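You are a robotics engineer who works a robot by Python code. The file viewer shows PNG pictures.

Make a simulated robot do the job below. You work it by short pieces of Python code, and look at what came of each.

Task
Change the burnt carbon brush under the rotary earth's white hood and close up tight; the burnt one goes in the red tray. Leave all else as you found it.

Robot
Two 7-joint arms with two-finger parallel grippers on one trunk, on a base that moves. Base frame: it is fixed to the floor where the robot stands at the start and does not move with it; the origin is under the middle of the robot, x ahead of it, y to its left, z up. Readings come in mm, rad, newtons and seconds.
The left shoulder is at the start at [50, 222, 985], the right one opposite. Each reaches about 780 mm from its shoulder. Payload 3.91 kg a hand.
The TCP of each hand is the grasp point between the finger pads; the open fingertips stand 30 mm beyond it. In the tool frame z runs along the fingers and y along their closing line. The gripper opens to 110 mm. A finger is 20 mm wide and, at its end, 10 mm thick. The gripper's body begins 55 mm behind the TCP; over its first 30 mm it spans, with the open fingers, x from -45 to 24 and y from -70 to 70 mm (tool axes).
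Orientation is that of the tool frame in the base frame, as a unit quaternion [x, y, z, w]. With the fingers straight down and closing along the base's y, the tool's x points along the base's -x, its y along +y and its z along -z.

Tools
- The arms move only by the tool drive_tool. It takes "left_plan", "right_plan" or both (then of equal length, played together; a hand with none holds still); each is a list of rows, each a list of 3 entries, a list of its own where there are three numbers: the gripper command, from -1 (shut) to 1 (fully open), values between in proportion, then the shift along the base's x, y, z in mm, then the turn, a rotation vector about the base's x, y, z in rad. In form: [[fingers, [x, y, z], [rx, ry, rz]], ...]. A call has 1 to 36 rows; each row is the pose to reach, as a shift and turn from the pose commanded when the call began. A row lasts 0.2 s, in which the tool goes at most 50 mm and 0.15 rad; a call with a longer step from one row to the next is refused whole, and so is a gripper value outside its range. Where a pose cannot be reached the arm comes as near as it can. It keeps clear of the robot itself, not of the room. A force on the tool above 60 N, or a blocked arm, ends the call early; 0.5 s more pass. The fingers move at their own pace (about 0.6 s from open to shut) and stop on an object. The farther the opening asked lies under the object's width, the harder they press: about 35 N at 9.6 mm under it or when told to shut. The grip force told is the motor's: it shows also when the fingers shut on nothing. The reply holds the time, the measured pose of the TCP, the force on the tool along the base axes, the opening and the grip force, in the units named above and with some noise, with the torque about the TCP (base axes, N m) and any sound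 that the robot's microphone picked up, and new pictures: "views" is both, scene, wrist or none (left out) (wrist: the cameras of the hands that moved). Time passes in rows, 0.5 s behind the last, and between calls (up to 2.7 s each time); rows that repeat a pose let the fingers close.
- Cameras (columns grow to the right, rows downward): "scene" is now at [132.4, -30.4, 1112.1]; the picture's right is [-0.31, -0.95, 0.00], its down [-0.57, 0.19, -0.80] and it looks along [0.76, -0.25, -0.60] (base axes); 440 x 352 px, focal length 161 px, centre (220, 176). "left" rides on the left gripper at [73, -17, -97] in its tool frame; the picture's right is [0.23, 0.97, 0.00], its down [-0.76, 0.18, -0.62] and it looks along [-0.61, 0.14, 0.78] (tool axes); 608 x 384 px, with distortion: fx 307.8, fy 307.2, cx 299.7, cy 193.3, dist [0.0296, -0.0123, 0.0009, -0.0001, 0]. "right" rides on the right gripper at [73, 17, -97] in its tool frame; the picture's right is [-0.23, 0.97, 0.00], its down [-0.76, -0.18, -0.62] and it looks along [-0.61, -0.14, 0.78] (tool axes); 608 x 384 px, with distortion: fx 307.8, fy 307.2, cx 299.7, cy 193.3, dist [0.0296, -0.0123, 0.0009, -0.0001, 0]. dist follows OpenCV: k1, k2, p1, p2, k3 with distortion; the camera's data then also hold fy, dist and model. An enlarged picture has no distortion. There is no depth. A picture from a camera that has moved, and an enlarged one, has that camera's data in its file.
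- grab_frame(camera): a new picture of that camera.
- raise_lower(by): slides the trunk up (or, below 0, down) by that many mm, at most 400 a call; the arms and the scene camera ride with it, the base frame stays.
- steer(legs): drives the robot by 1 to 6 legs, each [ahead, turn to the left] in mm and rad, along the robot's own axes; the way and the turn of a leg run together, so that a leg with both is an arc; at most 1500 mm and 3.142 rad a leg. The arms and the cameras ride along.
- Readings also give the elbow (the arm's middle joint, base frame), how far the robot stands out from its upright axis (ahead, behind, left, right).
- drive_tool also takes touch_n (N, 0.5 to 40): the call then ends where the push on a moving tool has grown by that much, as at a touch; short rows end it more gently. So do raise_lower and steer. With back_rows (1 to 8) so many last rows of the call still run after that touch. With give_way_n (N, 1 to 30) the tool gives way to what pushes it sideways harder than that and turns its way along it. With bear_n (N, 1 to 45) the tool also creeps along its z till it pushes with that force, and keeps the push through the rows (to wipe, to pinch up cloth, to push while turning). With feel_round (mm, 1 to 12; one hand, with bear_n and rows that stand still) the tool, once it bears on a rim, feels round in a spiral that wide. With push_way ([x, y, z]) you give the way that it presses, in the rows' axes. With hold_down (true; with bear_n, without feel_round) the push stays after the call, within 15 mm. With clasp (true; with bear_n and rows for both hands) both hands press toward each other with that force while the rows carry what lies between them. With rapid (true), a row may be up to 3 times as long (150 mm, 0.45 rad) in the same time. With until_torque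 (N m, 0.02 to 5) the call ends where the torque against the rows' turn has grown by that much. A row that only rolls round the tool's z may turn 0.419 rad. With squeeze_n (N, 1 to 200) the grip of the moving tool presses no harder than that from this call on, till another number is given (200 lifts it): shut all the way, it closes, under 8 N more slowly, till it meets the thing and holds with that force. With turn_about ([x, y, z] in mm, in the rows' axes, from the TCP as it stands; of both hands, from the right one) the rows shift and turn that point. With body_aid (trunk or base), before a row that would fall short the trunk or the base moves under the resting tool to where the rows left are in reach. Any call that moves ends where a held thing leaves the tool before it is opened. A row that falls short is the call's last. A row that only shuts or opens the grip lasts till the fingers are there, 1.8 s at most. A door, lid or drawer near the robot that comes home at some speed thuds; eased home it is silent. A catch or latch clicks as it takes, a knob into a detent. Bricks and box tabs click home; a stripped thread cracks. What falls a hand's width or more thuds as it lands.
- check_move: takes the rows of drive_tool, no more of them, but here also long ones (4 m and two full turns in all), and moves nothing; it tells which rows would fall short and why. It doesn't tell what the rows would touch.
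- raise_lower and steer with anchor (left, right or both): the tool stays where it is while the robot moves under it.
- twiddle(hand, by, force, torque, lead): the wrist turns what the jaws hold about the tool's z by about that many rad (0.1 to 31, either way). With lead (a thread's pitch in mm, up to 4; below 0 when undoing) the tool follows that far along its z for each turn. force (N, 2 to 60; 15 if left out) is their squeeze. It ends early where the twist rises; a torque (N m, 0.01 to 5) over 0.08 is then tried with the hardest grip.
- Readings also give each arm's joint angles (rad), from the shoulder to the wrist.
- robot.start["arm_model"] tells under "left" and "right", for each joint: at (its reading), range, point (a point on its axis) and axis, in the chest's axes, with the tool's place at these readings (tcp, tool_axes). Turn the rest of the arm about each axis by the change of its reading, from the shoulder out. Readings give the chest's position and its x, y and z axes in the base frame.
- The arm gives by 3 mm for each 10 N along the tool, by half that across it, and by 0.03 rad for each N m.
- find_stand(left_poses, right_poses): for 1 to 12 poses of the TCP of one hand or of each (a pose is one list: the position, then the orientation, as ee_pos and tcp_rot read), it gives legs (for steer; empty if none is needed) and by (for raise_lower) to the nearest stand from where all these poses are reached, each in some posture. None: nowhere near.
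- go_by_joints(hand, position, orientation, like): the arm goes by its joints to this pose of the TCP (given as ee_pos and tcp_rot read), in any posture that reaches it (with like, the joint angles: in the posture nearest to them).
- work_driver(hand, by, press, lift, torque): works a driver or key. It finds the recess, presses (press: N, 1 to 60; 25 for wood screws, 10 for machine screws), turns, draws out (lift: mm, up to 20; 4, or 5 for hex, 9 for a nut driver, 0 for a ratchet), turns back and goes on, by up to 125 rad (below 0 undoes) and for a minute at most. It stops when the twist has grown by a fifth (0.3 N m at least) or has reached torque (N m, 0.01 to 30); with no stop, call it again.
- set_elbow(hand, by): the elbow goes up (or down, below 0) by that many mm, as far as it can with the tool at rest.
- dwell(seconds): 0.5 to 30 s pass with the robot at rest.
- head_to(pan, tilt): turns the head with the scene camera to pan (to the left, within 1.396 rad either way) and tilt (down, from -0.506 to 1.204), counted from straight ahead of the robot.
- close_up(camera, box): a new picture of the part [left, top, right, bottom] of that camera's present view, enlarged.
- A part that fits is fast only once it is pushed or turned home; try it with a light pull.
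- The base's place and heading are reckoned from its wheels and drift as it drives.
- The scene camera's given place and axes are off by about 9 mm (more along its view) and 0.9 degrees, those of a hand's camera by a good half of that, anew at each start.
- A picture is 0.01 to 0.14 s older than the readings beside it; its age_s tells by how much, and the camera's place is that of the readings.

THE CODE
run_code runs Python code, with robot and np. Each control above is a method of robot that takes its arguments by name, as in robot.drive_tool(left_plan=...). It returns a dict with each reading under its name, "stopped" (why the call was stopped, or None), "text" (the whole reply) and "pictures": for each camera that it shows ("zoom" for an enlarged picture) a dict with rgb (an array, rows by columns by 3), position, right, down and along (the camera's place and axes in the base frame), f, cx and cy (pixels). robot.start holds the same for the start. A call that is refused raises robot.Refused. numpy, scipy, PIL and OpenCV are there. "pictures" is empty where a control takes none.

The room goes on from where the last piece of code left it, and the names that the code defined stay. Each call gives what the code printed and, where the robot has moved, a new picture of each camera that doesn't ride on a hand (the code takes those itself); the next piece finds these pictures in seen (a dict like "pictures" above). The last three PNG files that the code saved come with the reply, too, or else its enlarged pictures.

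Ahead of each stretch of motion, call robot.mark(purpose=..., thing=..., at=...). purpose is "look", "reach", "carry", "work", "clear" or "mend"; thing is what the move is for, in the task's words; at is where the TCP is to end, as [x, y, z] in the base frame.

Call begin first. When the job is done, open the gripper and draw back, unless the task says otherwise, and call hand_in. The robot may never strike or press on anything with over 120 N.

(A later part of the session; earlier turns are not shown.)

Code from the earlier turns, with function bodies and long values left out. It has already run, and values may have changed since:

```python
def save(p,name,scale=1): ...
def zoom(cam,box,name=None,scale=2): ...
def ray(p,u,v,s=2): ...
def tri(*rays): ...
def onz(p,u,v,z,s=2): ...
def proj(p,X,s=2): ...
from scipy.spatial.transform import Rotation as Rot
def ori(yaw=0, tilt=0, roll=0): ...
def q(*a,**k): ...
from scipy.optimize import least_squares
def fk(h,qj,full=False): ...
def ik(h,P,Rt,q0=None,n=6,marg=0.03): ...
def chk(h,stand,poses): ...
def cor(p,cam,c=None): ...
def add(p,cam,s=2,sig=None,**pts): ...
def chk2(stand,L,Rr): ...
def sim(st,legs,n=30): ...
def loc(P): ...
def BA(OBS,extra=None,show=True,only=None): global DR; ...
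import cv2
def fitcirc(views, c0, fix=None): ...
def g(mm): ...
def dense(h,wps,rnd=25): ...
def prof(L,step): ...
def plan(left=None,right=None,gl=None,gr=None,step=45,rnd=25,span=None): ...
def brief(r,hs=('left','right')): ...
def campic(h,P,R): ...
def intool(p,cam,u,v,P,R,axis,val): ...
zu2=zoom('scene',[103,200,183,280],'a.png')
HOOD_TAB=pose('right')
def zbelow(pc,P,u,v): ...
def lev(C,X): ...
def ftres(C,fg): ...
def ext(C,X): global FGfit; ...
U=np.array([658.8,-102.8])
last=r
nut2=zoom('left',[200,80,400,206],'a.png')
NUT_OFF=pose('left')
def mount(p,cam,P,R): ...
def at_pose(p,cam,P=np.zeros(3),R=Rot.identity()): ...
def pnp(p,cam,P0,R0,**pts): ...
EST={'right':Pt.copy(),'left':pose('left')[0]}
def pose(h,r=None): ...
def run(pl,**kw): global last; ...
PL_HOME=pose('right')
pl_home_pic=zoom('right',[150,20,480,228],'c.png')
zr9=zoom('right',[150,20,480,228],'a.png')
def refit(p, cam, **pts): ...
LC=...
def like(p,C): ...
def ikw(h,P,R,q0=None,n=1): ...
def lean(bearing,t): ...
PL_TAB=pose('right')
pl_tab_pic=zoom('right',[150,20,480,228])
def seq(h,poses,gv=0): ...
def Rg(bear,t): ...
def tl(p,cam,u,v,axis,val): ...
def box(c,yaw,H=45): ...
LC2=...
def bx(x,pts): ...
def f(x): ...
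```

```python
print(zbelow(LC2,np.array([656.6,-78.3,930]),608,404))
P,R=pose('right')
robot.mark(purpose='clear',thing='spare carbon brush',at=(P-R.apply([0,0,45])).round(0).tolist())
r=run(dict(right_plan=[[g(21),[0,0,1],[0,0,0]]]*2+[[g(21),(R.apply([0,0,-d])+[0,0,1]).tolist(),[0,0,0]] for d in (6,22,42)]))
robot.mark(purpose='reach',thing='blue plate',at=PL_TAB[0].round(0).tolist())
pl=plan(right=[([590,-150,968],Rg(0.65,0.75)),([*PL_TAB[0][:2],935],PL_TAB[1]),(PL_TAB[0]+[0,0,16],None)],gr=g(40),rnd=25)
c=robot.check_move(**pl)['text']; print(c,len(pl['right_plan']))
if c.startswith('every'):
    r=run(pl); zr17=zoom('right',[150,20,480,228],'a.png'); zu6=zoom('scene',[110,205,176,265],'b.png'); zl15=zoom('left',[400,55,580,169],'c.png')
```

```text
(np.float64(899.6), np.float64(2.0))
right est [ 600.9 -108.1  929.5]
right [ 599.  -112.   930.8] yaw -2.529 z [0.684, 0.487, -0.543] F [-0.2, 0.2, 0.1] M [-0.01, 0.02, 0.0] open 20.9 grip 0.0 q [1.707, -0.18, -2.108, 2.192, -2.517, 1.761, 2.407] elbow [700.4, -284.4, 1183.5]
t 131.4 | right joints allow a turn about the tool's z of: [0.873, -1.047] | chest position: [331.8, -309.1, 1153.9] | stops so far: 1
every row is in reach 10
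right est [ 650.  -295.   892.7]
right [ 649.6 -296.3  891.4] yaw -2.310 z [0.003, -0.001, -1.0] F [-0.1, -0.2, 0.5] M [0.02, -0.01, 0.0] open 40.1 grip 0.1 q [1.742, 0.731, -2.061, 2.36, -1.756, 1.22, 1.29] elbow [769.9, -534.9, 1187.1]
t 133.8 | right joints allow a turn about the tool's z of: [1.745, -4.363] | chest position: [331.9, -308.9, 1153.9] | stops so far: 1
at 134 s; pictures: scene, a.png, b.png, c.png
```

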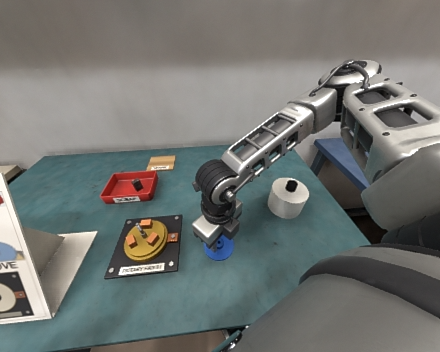

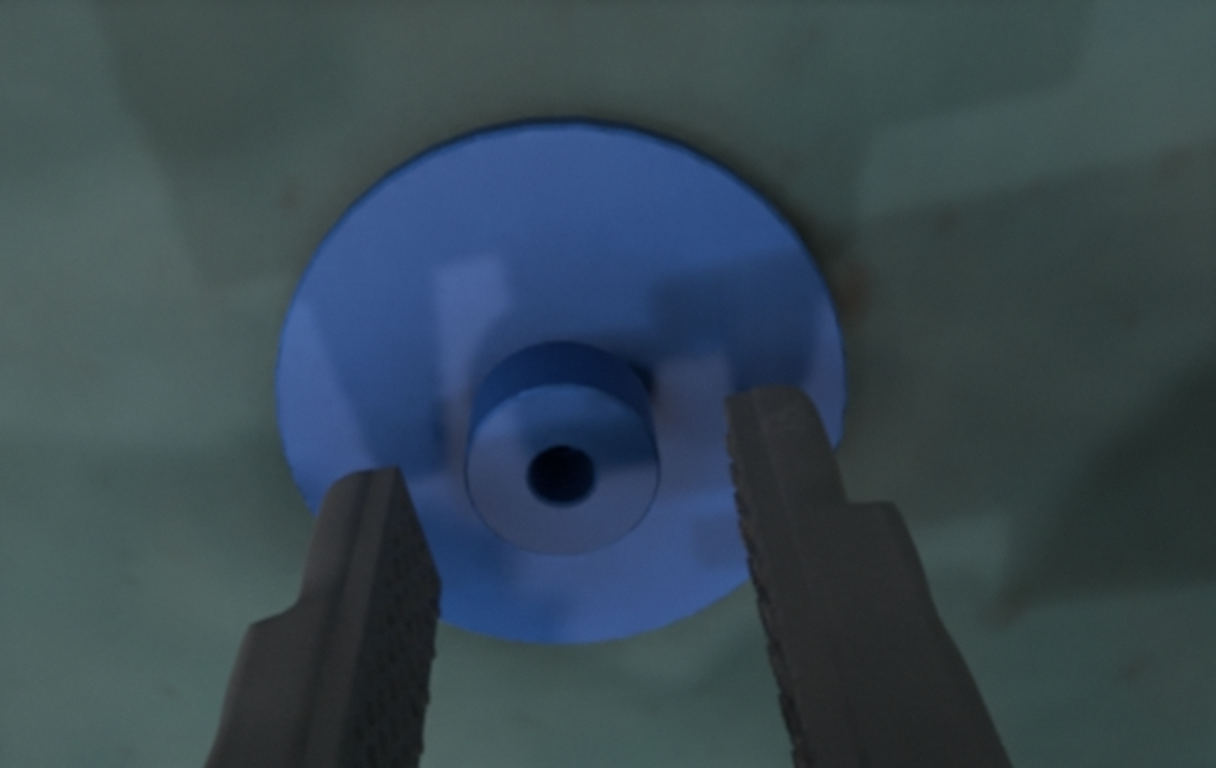

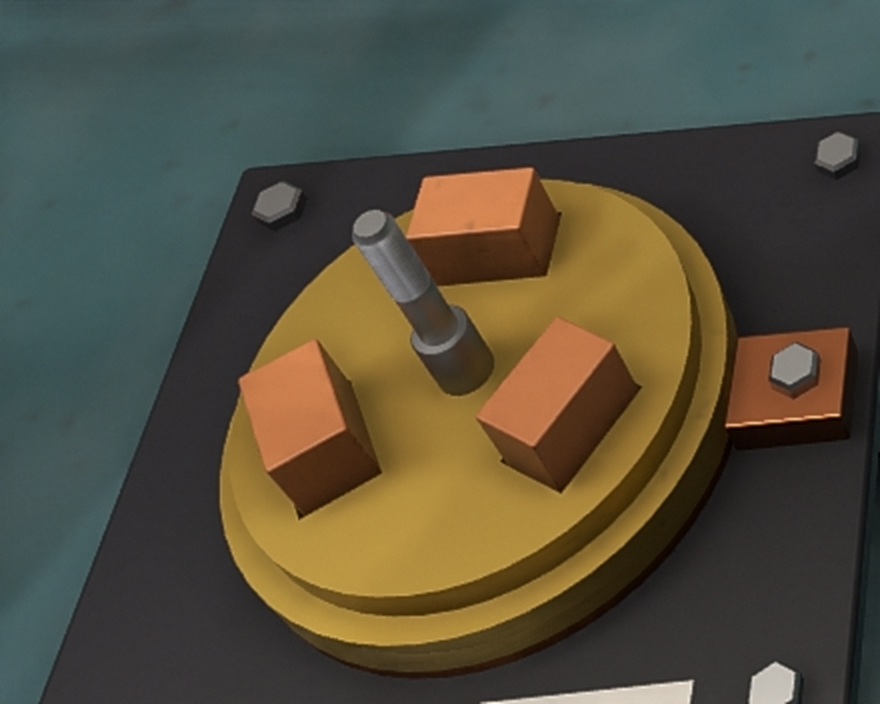

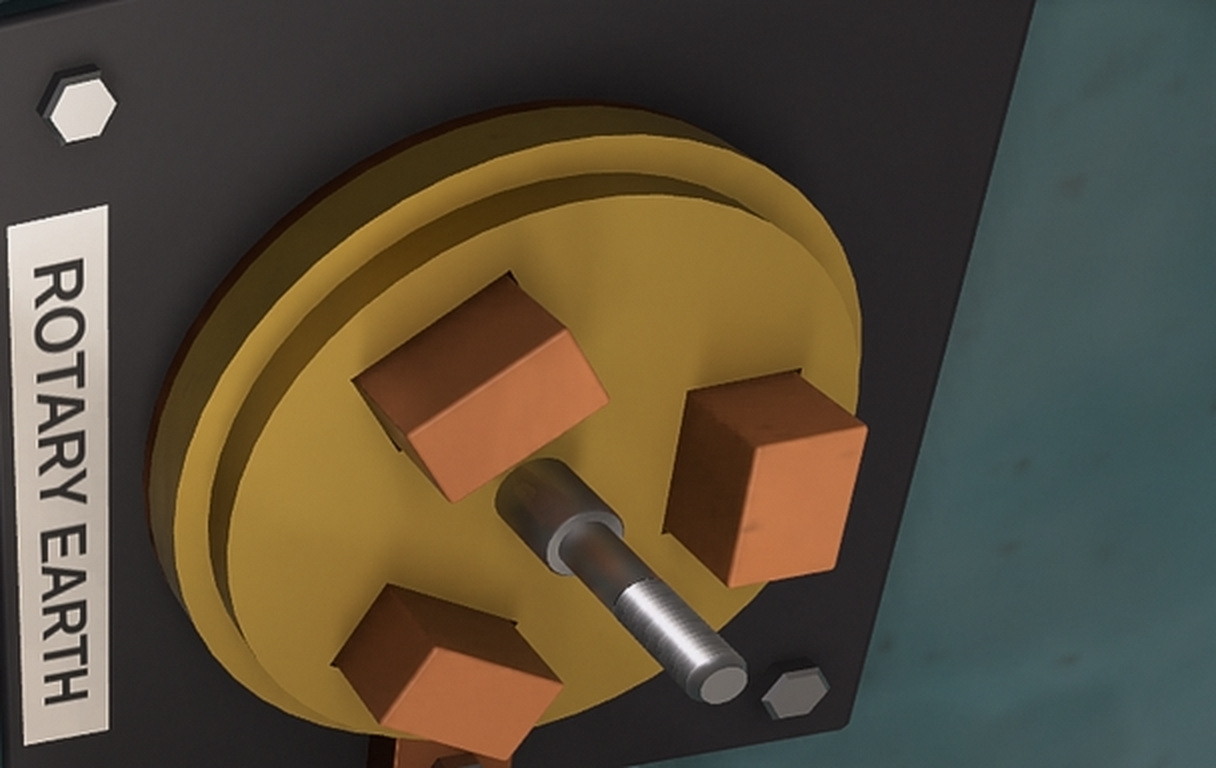

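```python
from scipy.ndimage import map_coordinates, gaussian_filter
def edgefit(pc,feat,c0,angs,fixr=True,fixz=False,w=3.0,sign=-1,it=2):
    # circle in a plane z=const of the frame of pc; feat: feature image, edge where it falls (sign -1) outward
    c=np.array(c0,float); F=gaussian_filter(feat.astype(float),0.8)
    for k in range(it):
        pts=[]; rs=np.arange(-w,w,0.05)
        for a in angs:
            Pw=np.c_[c[0]+(c[3]+rs)*np.cos(a),c[1]+(c[3]+rs)*np.sin(a),np.full(len(rs),c[2])]; uv=proj(pc,Pw,1)
            if uv.min()<1 or uv[:,0].max()>F.shape[1]-2 or uv[:,1].max()>F.shape[0]-2: continue
            v=map_coordinates(F,uv[:,::-1].T,order=3); gd=np.gradient(v); i=np.argmax(np.abs(gd) if sign==0 else sign*gd); pts.append(uv[i])
        def f(x):
            return np.r_[[np.linalg.norm(onz(pc,u,v,x[2],1)[:2]-x[:2])-x[3] for u,v in pts],(x[3]-c0[3])*100*fixr,(x[2]-c0[2])*100*fixz]
        r=least_squares(f,c,loss='soft_l1',f_scale=0.15); c=r.x; w=max(1.2,w/2)
    return np.round(c,2).tolist(),round(float(np.median(np.abs(r.fun))),2)
def blue(p): a=p['rgb'].astype(float); return a[...,2]-a[...,0]
AN=np.r_[np.linspace(-1.9,-0.9,25),np.linspace(1.2,1.9,20),np.linspace(2.98,3.3,12)]
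print('home',edgefit(at_pose(zr9,'right'),blue(zr9),[0,0,28.6,40],AN,False,True),tl(zr9,'right',578,549,2,16.3))
c_home,_=edgefit(at_pose(zr9,'right'),blue(zr9),[0,0,28.6,40],AN,False,True)
print('table',edgefit(at_pose(pl_tab_pic,'right'),blue(pl_tab_pic),c_home,AN))
c_now,e=edgefit(at_pose(zr17,'right'),blue(zr17),[0,-2,42,c_home[3]],AN,w=4,it=3); print('now',c_now,e,tl(zr17,'right',561,476,2,c_now[2]-12.3))
```

```text
home ([-0.27, -0.03, 28.6, 39.64], 0.07) [-1.8 -0.1 16.3]
table ([-0.28, 0.02, 27.45, 39.64], 0.07)
now [2.44, -1.3, 42.01, 39.64] 0.05 [ 1.2 -1.5 29.7]
at 134 s; pictures: none, as the robot has not moved
```

```python
P,R=pose('right'); d=R.apply([2.2,-1.3,13.7])
r=run(dict(right_plan=[[g(36),(d*0.6).tolist(),[0,0,0]],[g(36),d.tolist(),[0,0,0]],[-1,d.tolist(),[0,0,0]]]))
zr18=zoom('right',[150,20,480,228],'c.png'); c_in,e=edgefit(at_pose(zr18,'right'),blue(zr18),c_home,AN); print(c_in,e)
if 23<r['right_opening']<27:
    robot.mark(purpose='carry',thing='blue plate',at=PL_HOME[0].round(0).tolist())
    P,R=pose('right'); tgt=np.r_[U,933.6]-R.apply(np.array(c_in[:3])-c_home[:3])+R.apply([0.7,0,0])
    pl=plan(right=[(P+[0,0,55],None),([657,-180,990],None),([*tgt[:2],990],None),(tgt+[0,0,44],None)],rnd=25)
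    c=robot.check_move(**pl)['text']; print(c)
    if c.startswith('every'):
        r=run(pl); zr19=zoom('right',[150,20,480,228],'a.png'); zu7=zoom('scene',[103,200,183,280],'b.png'); zl16=zoom('left',[380,10,608,190],'c.png')
```

```text
right est [ 650.6 -292.5  879. ]
right [ 648.  -293.6  879.8] yaw -2.307 z [0.003, -0.001, -1.0] F [0.0, 0.5, 0.5] M [0.09, 0.06, -0.01] open 25.3 grip 35.0 q [1.707, 0.714, -2.075, 2.339, -1.794, 1.204, 1.3] elbow [772.3, -531.4, 1174.4]
t 135.1 | right joints allow a turn about the tool's z of: [1.745, -4.363] | chest position: [331.8, -309.1, 1153.9] | stops so far: 1
[0.75, 0.02, 29.94, 39.64] 0.05
every row is in reach
right est [ 658.5 -103.   978.9]
right [ 655.6 -106.1  977.6] yaw -2.307 z [0.002, -0.004, -1.0] F [-0.6, 0.3, -2.9] M [0.01, 0.05, -0.01] open 25.3 grip 34.8 q [1.813, 0.169, -1.789, 1.709, -1.356, 1.37, 1.15] elbow [750.3, -370.8, 1221.7]
t 137.2 | right joints allow a turn about the tool's z of: [1.92, -4.189] | chest position: [331.9, -309.0, 1154.3] | stops so far: 1
at 137 s; pictures: scene, a.png, b.png, c.png
```

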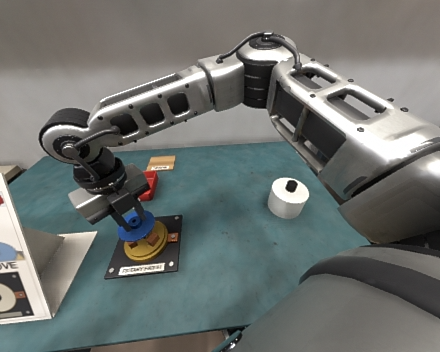

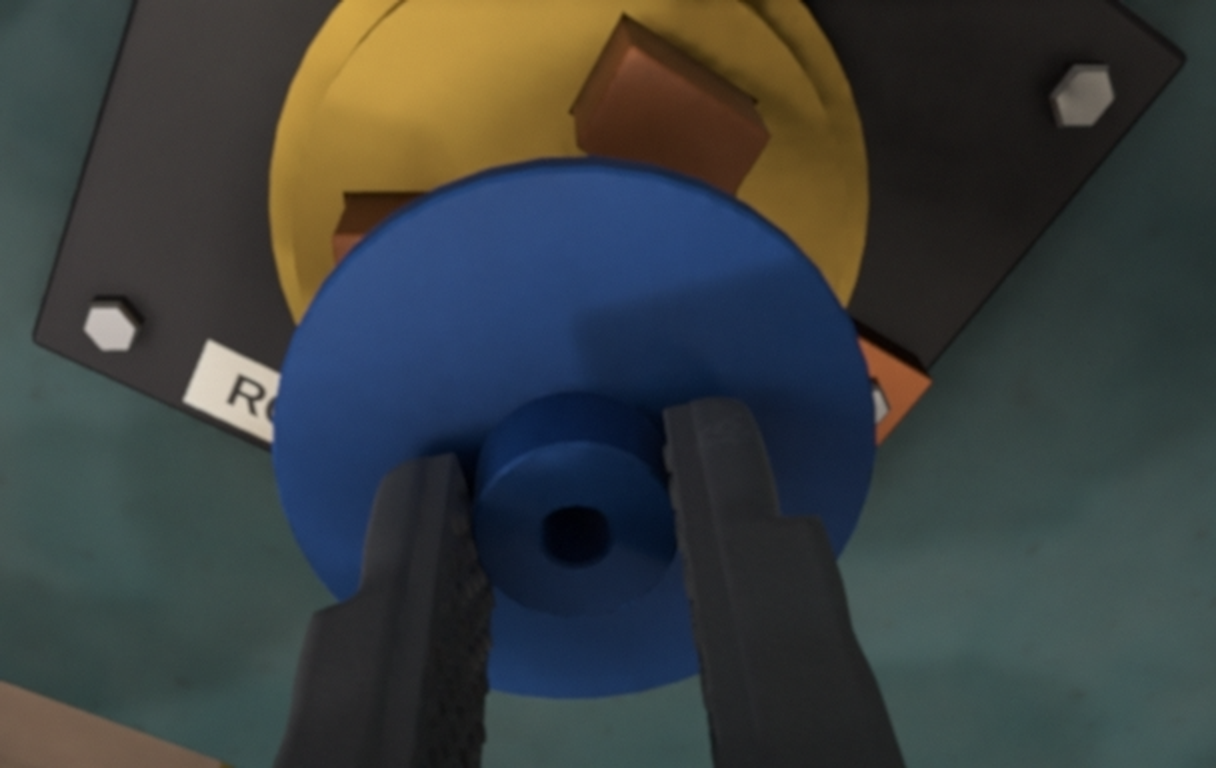

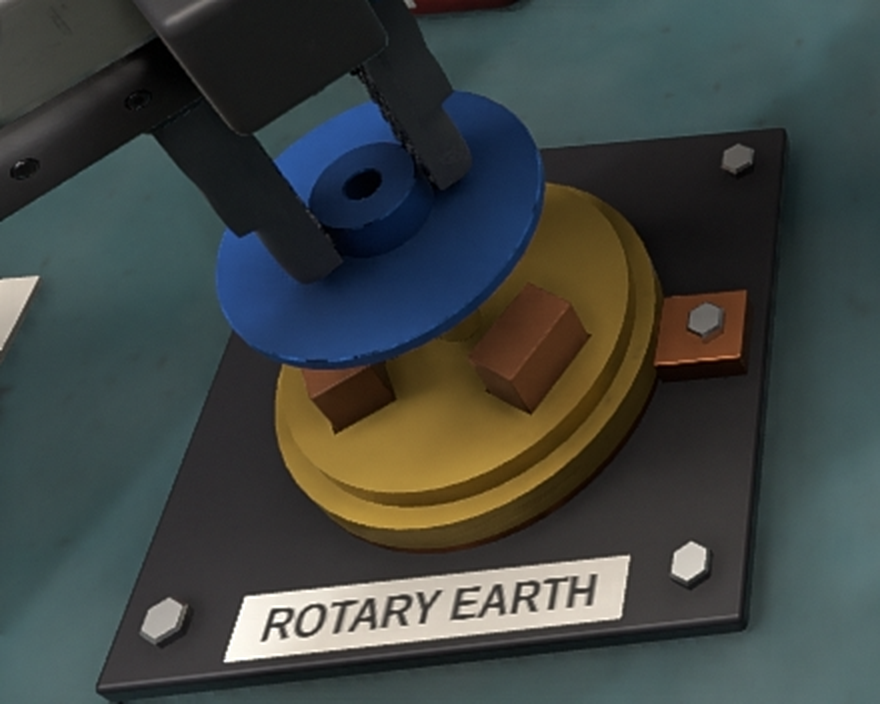

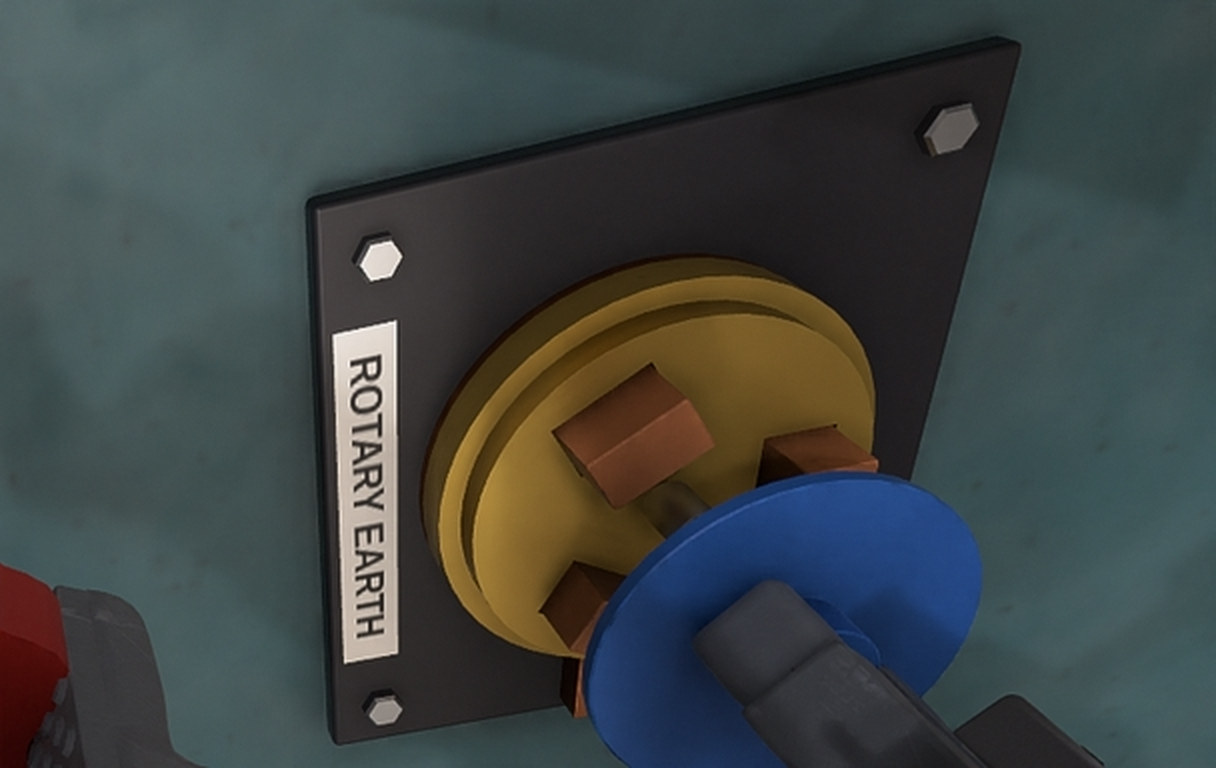

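```python
Pt,Rt=pnp(zr19,'right',*pose('right',last),boltFL=(110,327),boltBR=(1085,97),labFL=(182,401),labBL=(208,339))
SC=refit(zu7,'scene',boltFL=(162,620),boltFR=(689,562),boltBR=(737,157),lug=(705,318),labFR=(623,617),labBR=(631,555),labFL=(224,662),labBL=(244,596))
RC=at_pose(zr19,'right',Pt,Rt)
h=tri(ray(RC,576,536),ray(SC,362,184)); print('hole top',h,Rt.inv().apply(h[0]-Pt))
print('by hand cam',Pt+Rt.apply([c_in[0]-1.4,0,30]))
SC2=refit(zu2,'scene',boltFL=(162,620),boltFR=(689,562),boltBR=(737,157),lug=(705,318),labFR=(623,617),labBR=(631,555),labFL=(224,662),labBL=(244,596))
print('stud in same scene fit',onz(SC2,387,212,939.6))
print('left',edgefit(like(zl16,LC),blue(zl16),[*h[0][:2],h[0][2]-15,39.8],np.linspace(0.6,3.6,40),True,True,w=4))
Ph,Rh=pnp(pl_home_pic,'right',*PL_HOME,boltFL=(48,449),boltBR=(1179,203),labFL=(135,524),labBL=(162,461),lug=(911,546))
print('home hole',onz(at_pose(pl_home_pic,'right',Ph,Rh),578,549,Ph[2]-16.3),'stud',onz(at_pose(pl_home_pic,'right',Ph,Rh),585,657,939.6))
```

```text
pnp [ 655.  -105.5  976. ] d [-0.6  0.6 -1.6] [0.0001, -0.0002, -0.0005] res 0.9
refit [-0.0006, 0.0009, -0.0007, -0.0944, -0.2558, -0.7553] 1.7
hole top (array([ 654.9, -105.3,  959.6]), [0.3, 0.3]) [ 0.1 -0.3 16.4]
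by hand cam [ 654.6 -106.1  946. ]
refit [-0.0006, 0.001, -0.0006, -0.1443, -0.2319, -0.6405] 1.7
stud in same scene fit [ 659.  -102.7  939.6]
left ([652.82, -102.59, 944.63, 39.8], 0.2)
pnp [ 659.  -102.5  933.8] d [0.2 0.2 0.2] [0.0003, -0.0006, -0.0] res 0.8
home hole [ 657.7 -103.8  917.5] stud [ 658.5 -103.7  939.6]
at 137 s; pictures: none, as the robot has not moved
```

```python
EST['right']=Pt.copy()
r=run(dict(right_plan=[[-1,[3.9,2.5,0.3],[0,0,0]]]))
def track(p0,p1,uv,hw=14):
    a=cv2.cvtColor(p0['rgb'],cv2.COLOR_RGB2GRAY); b=cv2.cvtColor(p1['rgb'],cv2.COLOR_RGB2GRAY)
    a=cv2.resize(a,None,fx=2,fy=2,interpolation=cv2.INTER_CUBIC); b=cv2.resize(b,None,fx=2,fy=2,interpolation=cv2.INTER_CUBIC)
    u,v=map(int,uv); h=2*hw; t=a[max(v-h,0):v+h+1,max(u-h,0):u+h+1]; ou,ov=u-max(u-h,0),v-max(v-h,0)
    x0,y0=max(u-h-60,0),max(v-h-60,0); m=cv2.matchTemplate(b[y0:v+h+61,x0:u+h+61],t,cv2.TM_CCOEFF_NORMED); _,s,_,l=cv2.minMaxLoc(m)
    return (x0+l[0]+ou,y0+l[1]+ov)
zr20=zoom('right',[150,20,480,228],'a.png'); zu8=zoom('scene',[103,200,183,280],'b.png')
pts={k:track(zr19,zr20,v,18) for k,v in dict(boltFL=(110,327),boltBR=(1085,97),labFL=(182,401),labBL=(208,339)).items()}; print(pts)
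Pt,Rt=pnp(zr20,'right',*pose('right'),**pts); hs=track(zu7,zu8,(362,184))
h=tri(ray(at_pose(zr20,'right',Pt,Rt),576,536),ray(SC,*hs)); print(hs,h,track(zu7,zu8,(705,318)))
e=np.array([658.9,-102.8])-h[0][:2]; print('err',e)
if np.linalg.norm(e)<1.0:
    EST['right']=Pt.copy()
    r=run(dict(right_plan=[[-1,[e[0],e[1],-z],[0,0,0]] for z in (1,2.5,4.5,8,13,18,23,28,33,37,40,42,44)]),touch_n=6)
    zr21=zoom('right',[150,20,480,228],'a.png'); zu9=zoom('scene',[103,200,183,280],'b.png')
```

```text
right est [ 658.9 -103.   976.3]
right [ 660.  -103.6  977.7] yaw -2.310 z [0.002, -0.004, -1.0] F [0.5, 1.1, -2.4] M [-0.07, 0.0, -0.02] open 25.3 grip 35.1 q [1.81, 0.166, -1.789, 1.688, -1.356, 1.374, 1.133] elbow [748.0, -370.5, 1220.2]
t 137.7 | right joints allow a turn about the tool's z of: [1.92, -4.014] | chest position: [332.0, -309.0, 1154.3] | stops so far: 1
{'boltFL': (114, 352), 'boltBR': (1074, 127), 'labFL': (185, 423), 'labBL': (210, 362)}
pnp [ 659.5 -103.   975.9] d [ 0.6  0.  -0.4] [0.0, -0.0004, 0.0008] res 1.3
(359, 169) (array([ 659.4, -102.8,  959.5]), [0.3, 0.3]) (705, 318)
err [-0.5 -0. ]
right est [ 659.2 -103.   952.9]
right [ 659.1 -102.7  952.9] yaw -2.310 z [0.004, -0.005, -1.0] F [-0.6, -1.1, -2.2] M [-0.02, -0.01, -0.01] open 25.3 grip 35.3 q [1.768, 0.157, -1.824, 1.688, -1.401, 1.335, 1.145] elbow [750.7, -367.1, 1206.7]
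t 140.2 | right joints allow a turn about the tool's z of: [1.92, -4.014] | chest position: [331.9, -309.1, 1154.2] | stops so far: 1 | stopped in row 10 (right hand): the force on the tool changed by as much as was asked; the commanded pose now lies on the row's line, as far along as the tool got
at 140 s; pictures: scene, a.png, b.png
```

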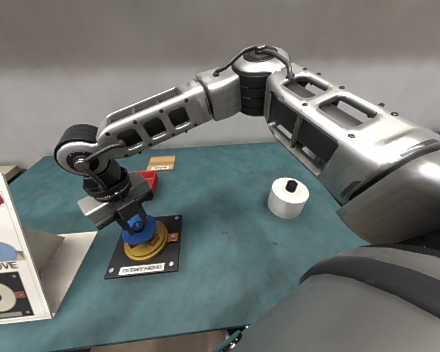

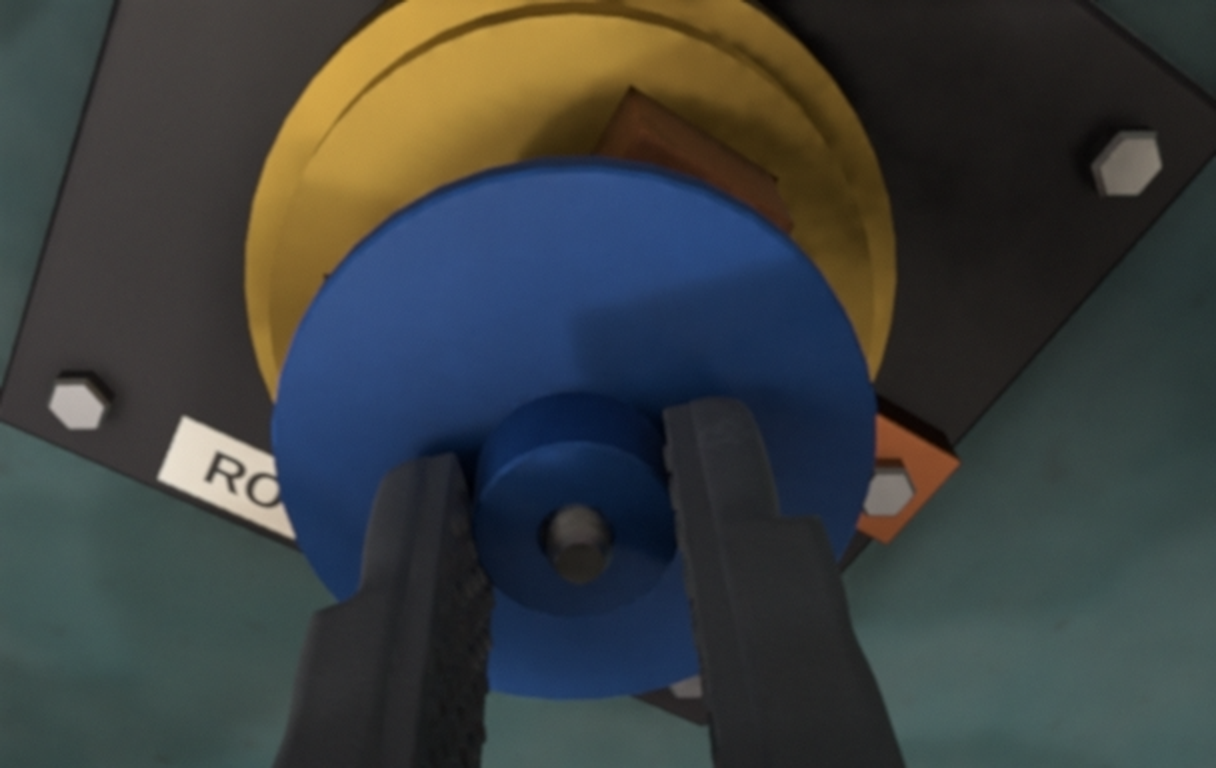

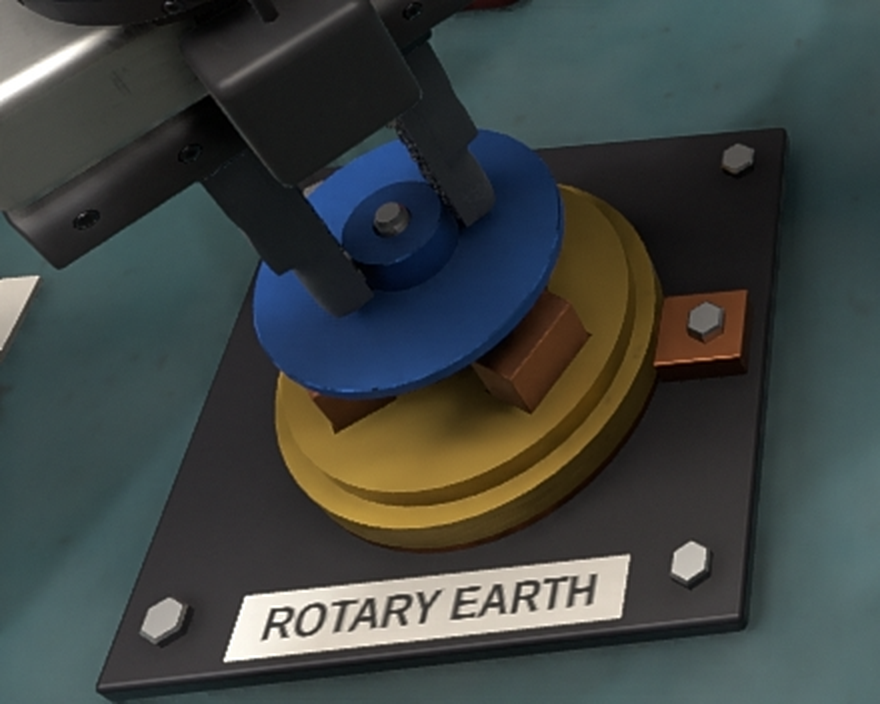

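```python
Pt,Rt=pnp(zr21,'right',*pose('right'),boltFL=(78,404),boltBR=(1129,164),labFL=(158,478),labBL=(184,416),lug=(885,492),stud=(578,562)); EST['right']=Pt.copy()
D=Pt[2]-933.8
r=run(dict(right_plan=[[-1,[-0.2,-0.3,-z],[0,0,0]] for z in (2,6,10,D-5,D-3,D-1,D+0.5,D+1.5)]),touch_n=10)
zr22=zoom('right',[150,20,480,228],'a.png'); zu9=zoom('scene',[103,200,183,280],'b.png')
```

```text
pnp [ 659.3 -102.4  951.6] d [ 0.   0.5 -1.3] [-0.001, 0.0041, 0.0009] res 1.3
right est [ 659.1 -102.7  932.3]
right [ 659.2 -103.3  937.8] yaw -2.307 z [0.004, 0.002, -1.0] F [-1.5, -2.0, 4.1] M [0.06, 0.03, 0.01] open 25.3 grip 35.1 q [1.738, 0.154, -1.847, 1.686, -1.433, 1.307, 1.15] elbow [751.6, -367.5, 1197.3]
t 142.1 | right joints allow a turn about the tool's z of: [1.92, -4.014] | chest position: [331.7, -309.3, 1154.4] | stops so far: 1
at 142 s; pictures: scene, a.png, b.png
```

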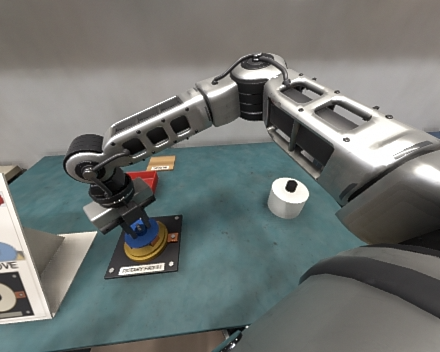

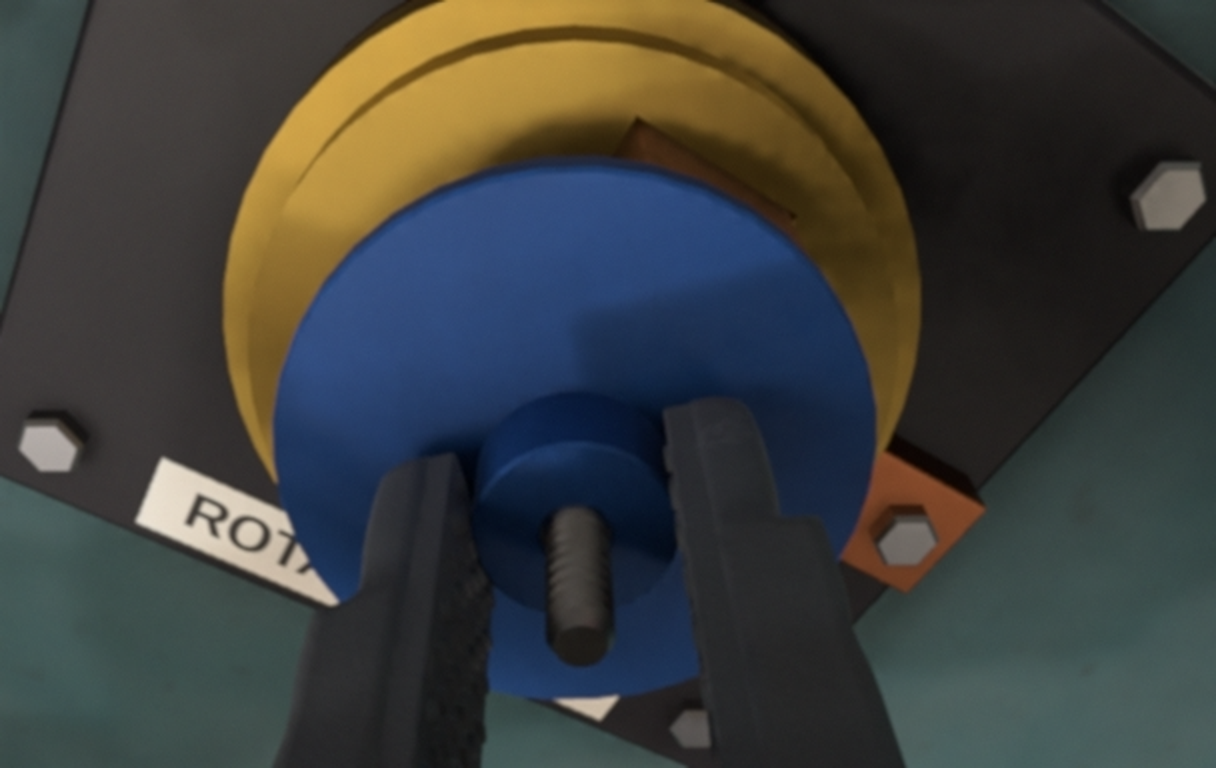

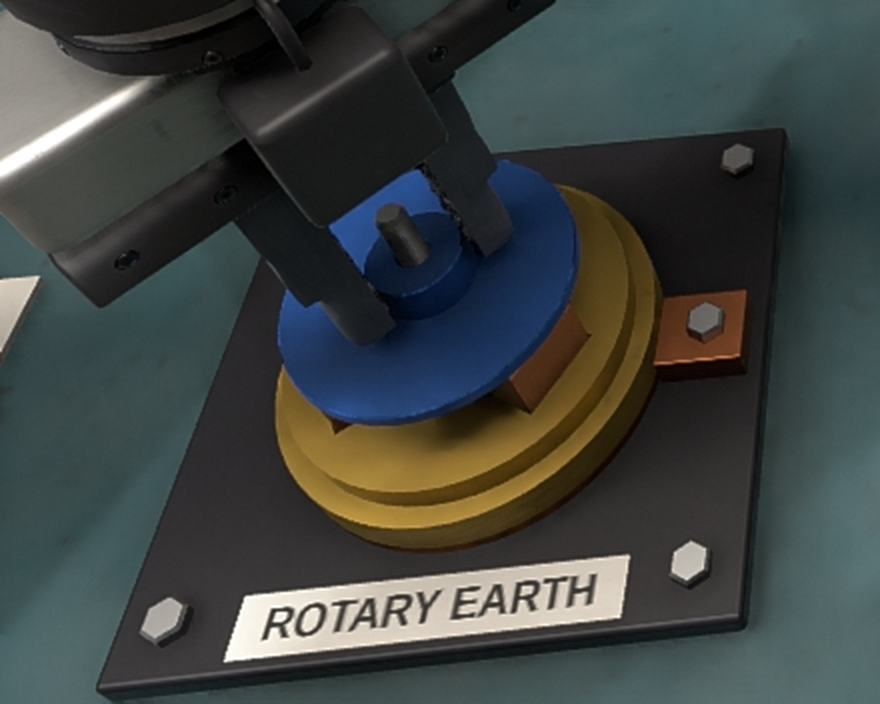

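```python
robot.mark(purpose='clear',thing='blue plate',at=[659,-103,990])
r=run(dict(right_plan=[[g(44),[0,0,1],[0,0,0]]]))
robot.mark(purpose='carry',thing='red star nut',at=[658.8,-102.8,957])
RN=Rot.from_rotvec([0,0,-0.2])*NUT_OFF[1]
pl=plan(right=[([659,-103,1000],None),([740,-380,1040],None),([*HOOD_TAB[0][:2],1025],HOOD_TAB[1]),([*HOOD_TAB[0][:2],995],None)],gr=g(50),
        left=[([600,-95,1060],ori(-1.35)),([*U,1015],RN),([*U,978],None)],span={'right':(0,0.9),'left':(0.25,1)})
c=robot.check_move(**pl)['text']; print(c,len(pl['left_plan']))
if c.startswith('every'):
    r=run(pl); zl17=zoom('left',[110,0,500,246],'a.png'); zu10=zoom('scene',[103,200,183,280],'b.png'); zr23=zoom('right',[150,0,480,208],'c.png')
```

```text
right est [ 659.1 -102.7  933.3]
right [ 659.2 -101.3  935.7] yaw -2.307 z [0.004, 0.002, -1.0] F [-1.0, -0.7, 0.7] M [0.0, 0.05, -0.01] open 44.3 grip 0.2 q [1.735, 0.15, -1.848, 1.682, -1.436, 1.306, 1.15] elbow [752.6, -365.3, 1198.7]
t 142.7 | right joints allow a turn about the tool's z of: [1.92, -4.014] | chest position: [331.8, -309.1, 1154.3] | stops so far: 1
every row is in reach 15
left est [ 658.8 -102.8  978. ]
right est [ 779.6 -509.5  995. ]
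left [ 658.8 -104.   977.7] yaw -1.132 z [-0.0, -0.012, -1.0] F [-0.2, 0.7, -0.6] M [-0.03, 0.0, -0.01] open 31.0 grip 34.7 q [2.147, 0.209, -2.175, 1.831, -1.054, 1.031, 2.819] elbow [472.8, 71.5, 1306.0]
right [ 780.1 -508.7  995. ] yaw -2.316 z [0.009, -0.0, -1.0] F [1.0, -0.5, -0.3] M [0.02, 0.04, 0.02] open 49.9 grip 0.0 q [1.902, 1.651, -1.773, 2.203, -1.524, 1.688, 0.222] elbow [618.0, -744.8, 1150.2]
t 146.1 | left joints allow a turn about the tool's z of: [5.934, -0.524] | right joints allow a turn about the tool's z of: [2.793, -3.142] | chest position: [331.9, -309.0, 1154.2] | stops so far: 1
at 146 s; pictures: scene, a.png, b.png, c.png
```

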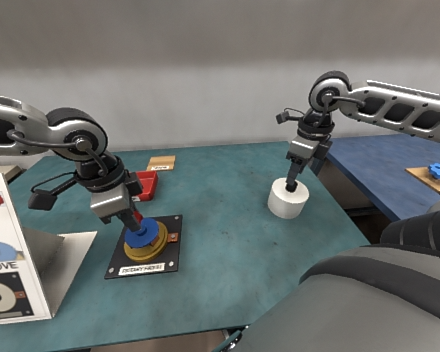

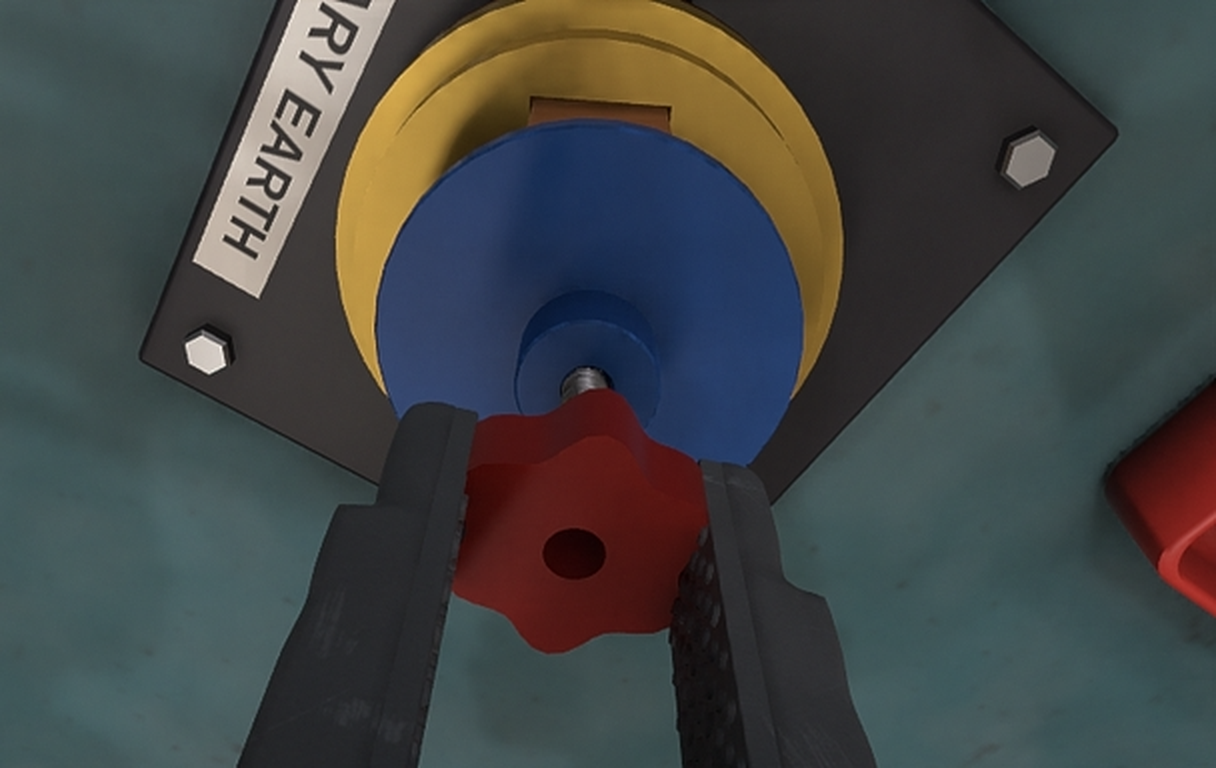

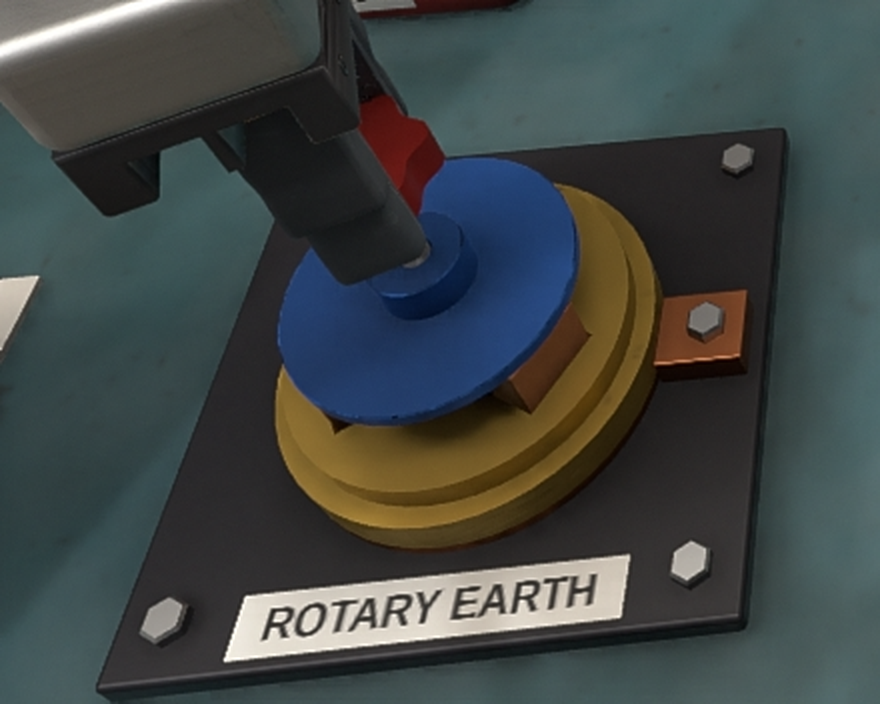

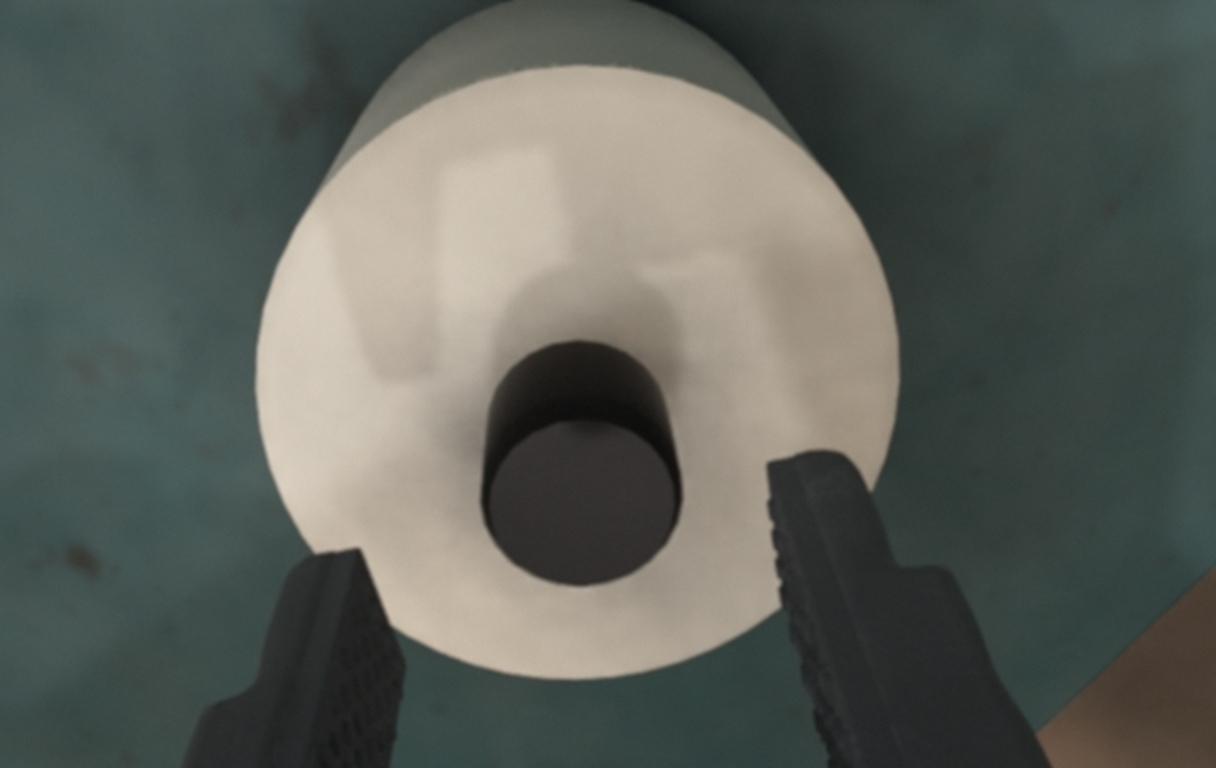

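```python
Pt,Rt=pnp(zl17,'left',*pose('left'),boltFR=(206,353),boltBL=(1031,161),labFR=(192,261),labBR=(258,298),pk3=(529,97),pk0=(671,106))
print(np.round(Rt.apply([0,0,1]),4).tolist())
for z in (9,10,11,12): print(z,tl(zl17,'left',574,553,2,z),tl(nut2,'left',572,596,2,z),Pt+Rt.apply(tl(zl17,'left',574,553,2,z)))
AL=np.r_[np.linspace(-1.7,-0.9,20),np.linspace(0.8,1.5,20)]
c2,e=edgefit(at_pose(nut2,'left'),blue(nut2),[0,0,55,39.7],AL,w=4,it=3); print(c2,e,NUT_OFF[1].apply(c2[:3]))
c3,e=edgefit(at_pose(zl17,'left'),blue(zl17),[0,0,72,39.7],AL,w=4,it=3); print(c3,e,Rt.apply(c3[:3]),Pt+Rt.apply(c3[:3]))
print(onz(at_pose(zl17,'left',Pt,Rt),586,387,918.2))
```

```text
pnp [ 658.6 -103.   977.1] d [-0.2 -0.2 -0.9] [-0.0012, 0.0024, -0.0016] res 0.9
[-0.0027, -0.0129, -0.9999]
9 [ 0.8 -0.2  9. ] [ 0.6 -0.1  9. ] [ 658.  -102.5  968.1]
10 [ 0.1 -0.1 10. ] [-0.1  0.  10. ] [ 658.5 -103.1  967.1]
11 [-0.6  0.1 11. ] [-0.8  0.2 11. ] [ 658.9 -103.7  966.1]
12 [-1.3  0.2 12. ] [-1.5  0.3 12. ] [ 659.3 -104.3  965.1]
[-0.19, 0.1, 55.49, 39.7] 0.03 [  0.2  -0.7 -55.5]
[1.2, 1.39, 72.62, 39.7] 0.07 [  0.6   0.7 -72.6] [ 659.1 -102.3  904.5]
[ 658.9 -102.4  918.2]
at 146 s; pictures: none, as the robot has not moved
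```

```python
EST['left']=Pt.copy()
r=run(dict(left_plan=[[-1,[0.4,0.8,-z],[0,0,0]] for z in (2,4,6,8,11,14,17,19,21,23,25)]),touch_n=6)
zl18=zoom('left',[110,0,500,246],'a.png'); zu11=zoom('scene',[110,200,170,248],'b.png'); nut3=zoom('left',[200,80,400,206],'c.png')
```

```text
left est [ 658.9 -102.4  956.1]
left [ 659.7 -103.4  956.1] yaw -1.132 z [0.0, -0.014, -1.0] F [-0.5, -4.2, 0.7] M [-0.02, 0.0, 0.0] open 31.0 grip 33.9 q [2.107, 0.195, -2.206, 1.831, -1.094, 0.983, 2.836] elbow [481.2, 70.0, 1295.8]
t 149.0 | left joints allow a turn about the tool's z of: [5.934, -0.524] | chest position: [331.8, -309.4, 1154.2] | stops so far: 1 | stopped in row 11 (left hand): the force on the tool changed by as much as was asked; the commanded pose now lies on the row's line, as far along as the tool got
at 149 s; pictures: scene, a.png, b.png, c.png
```

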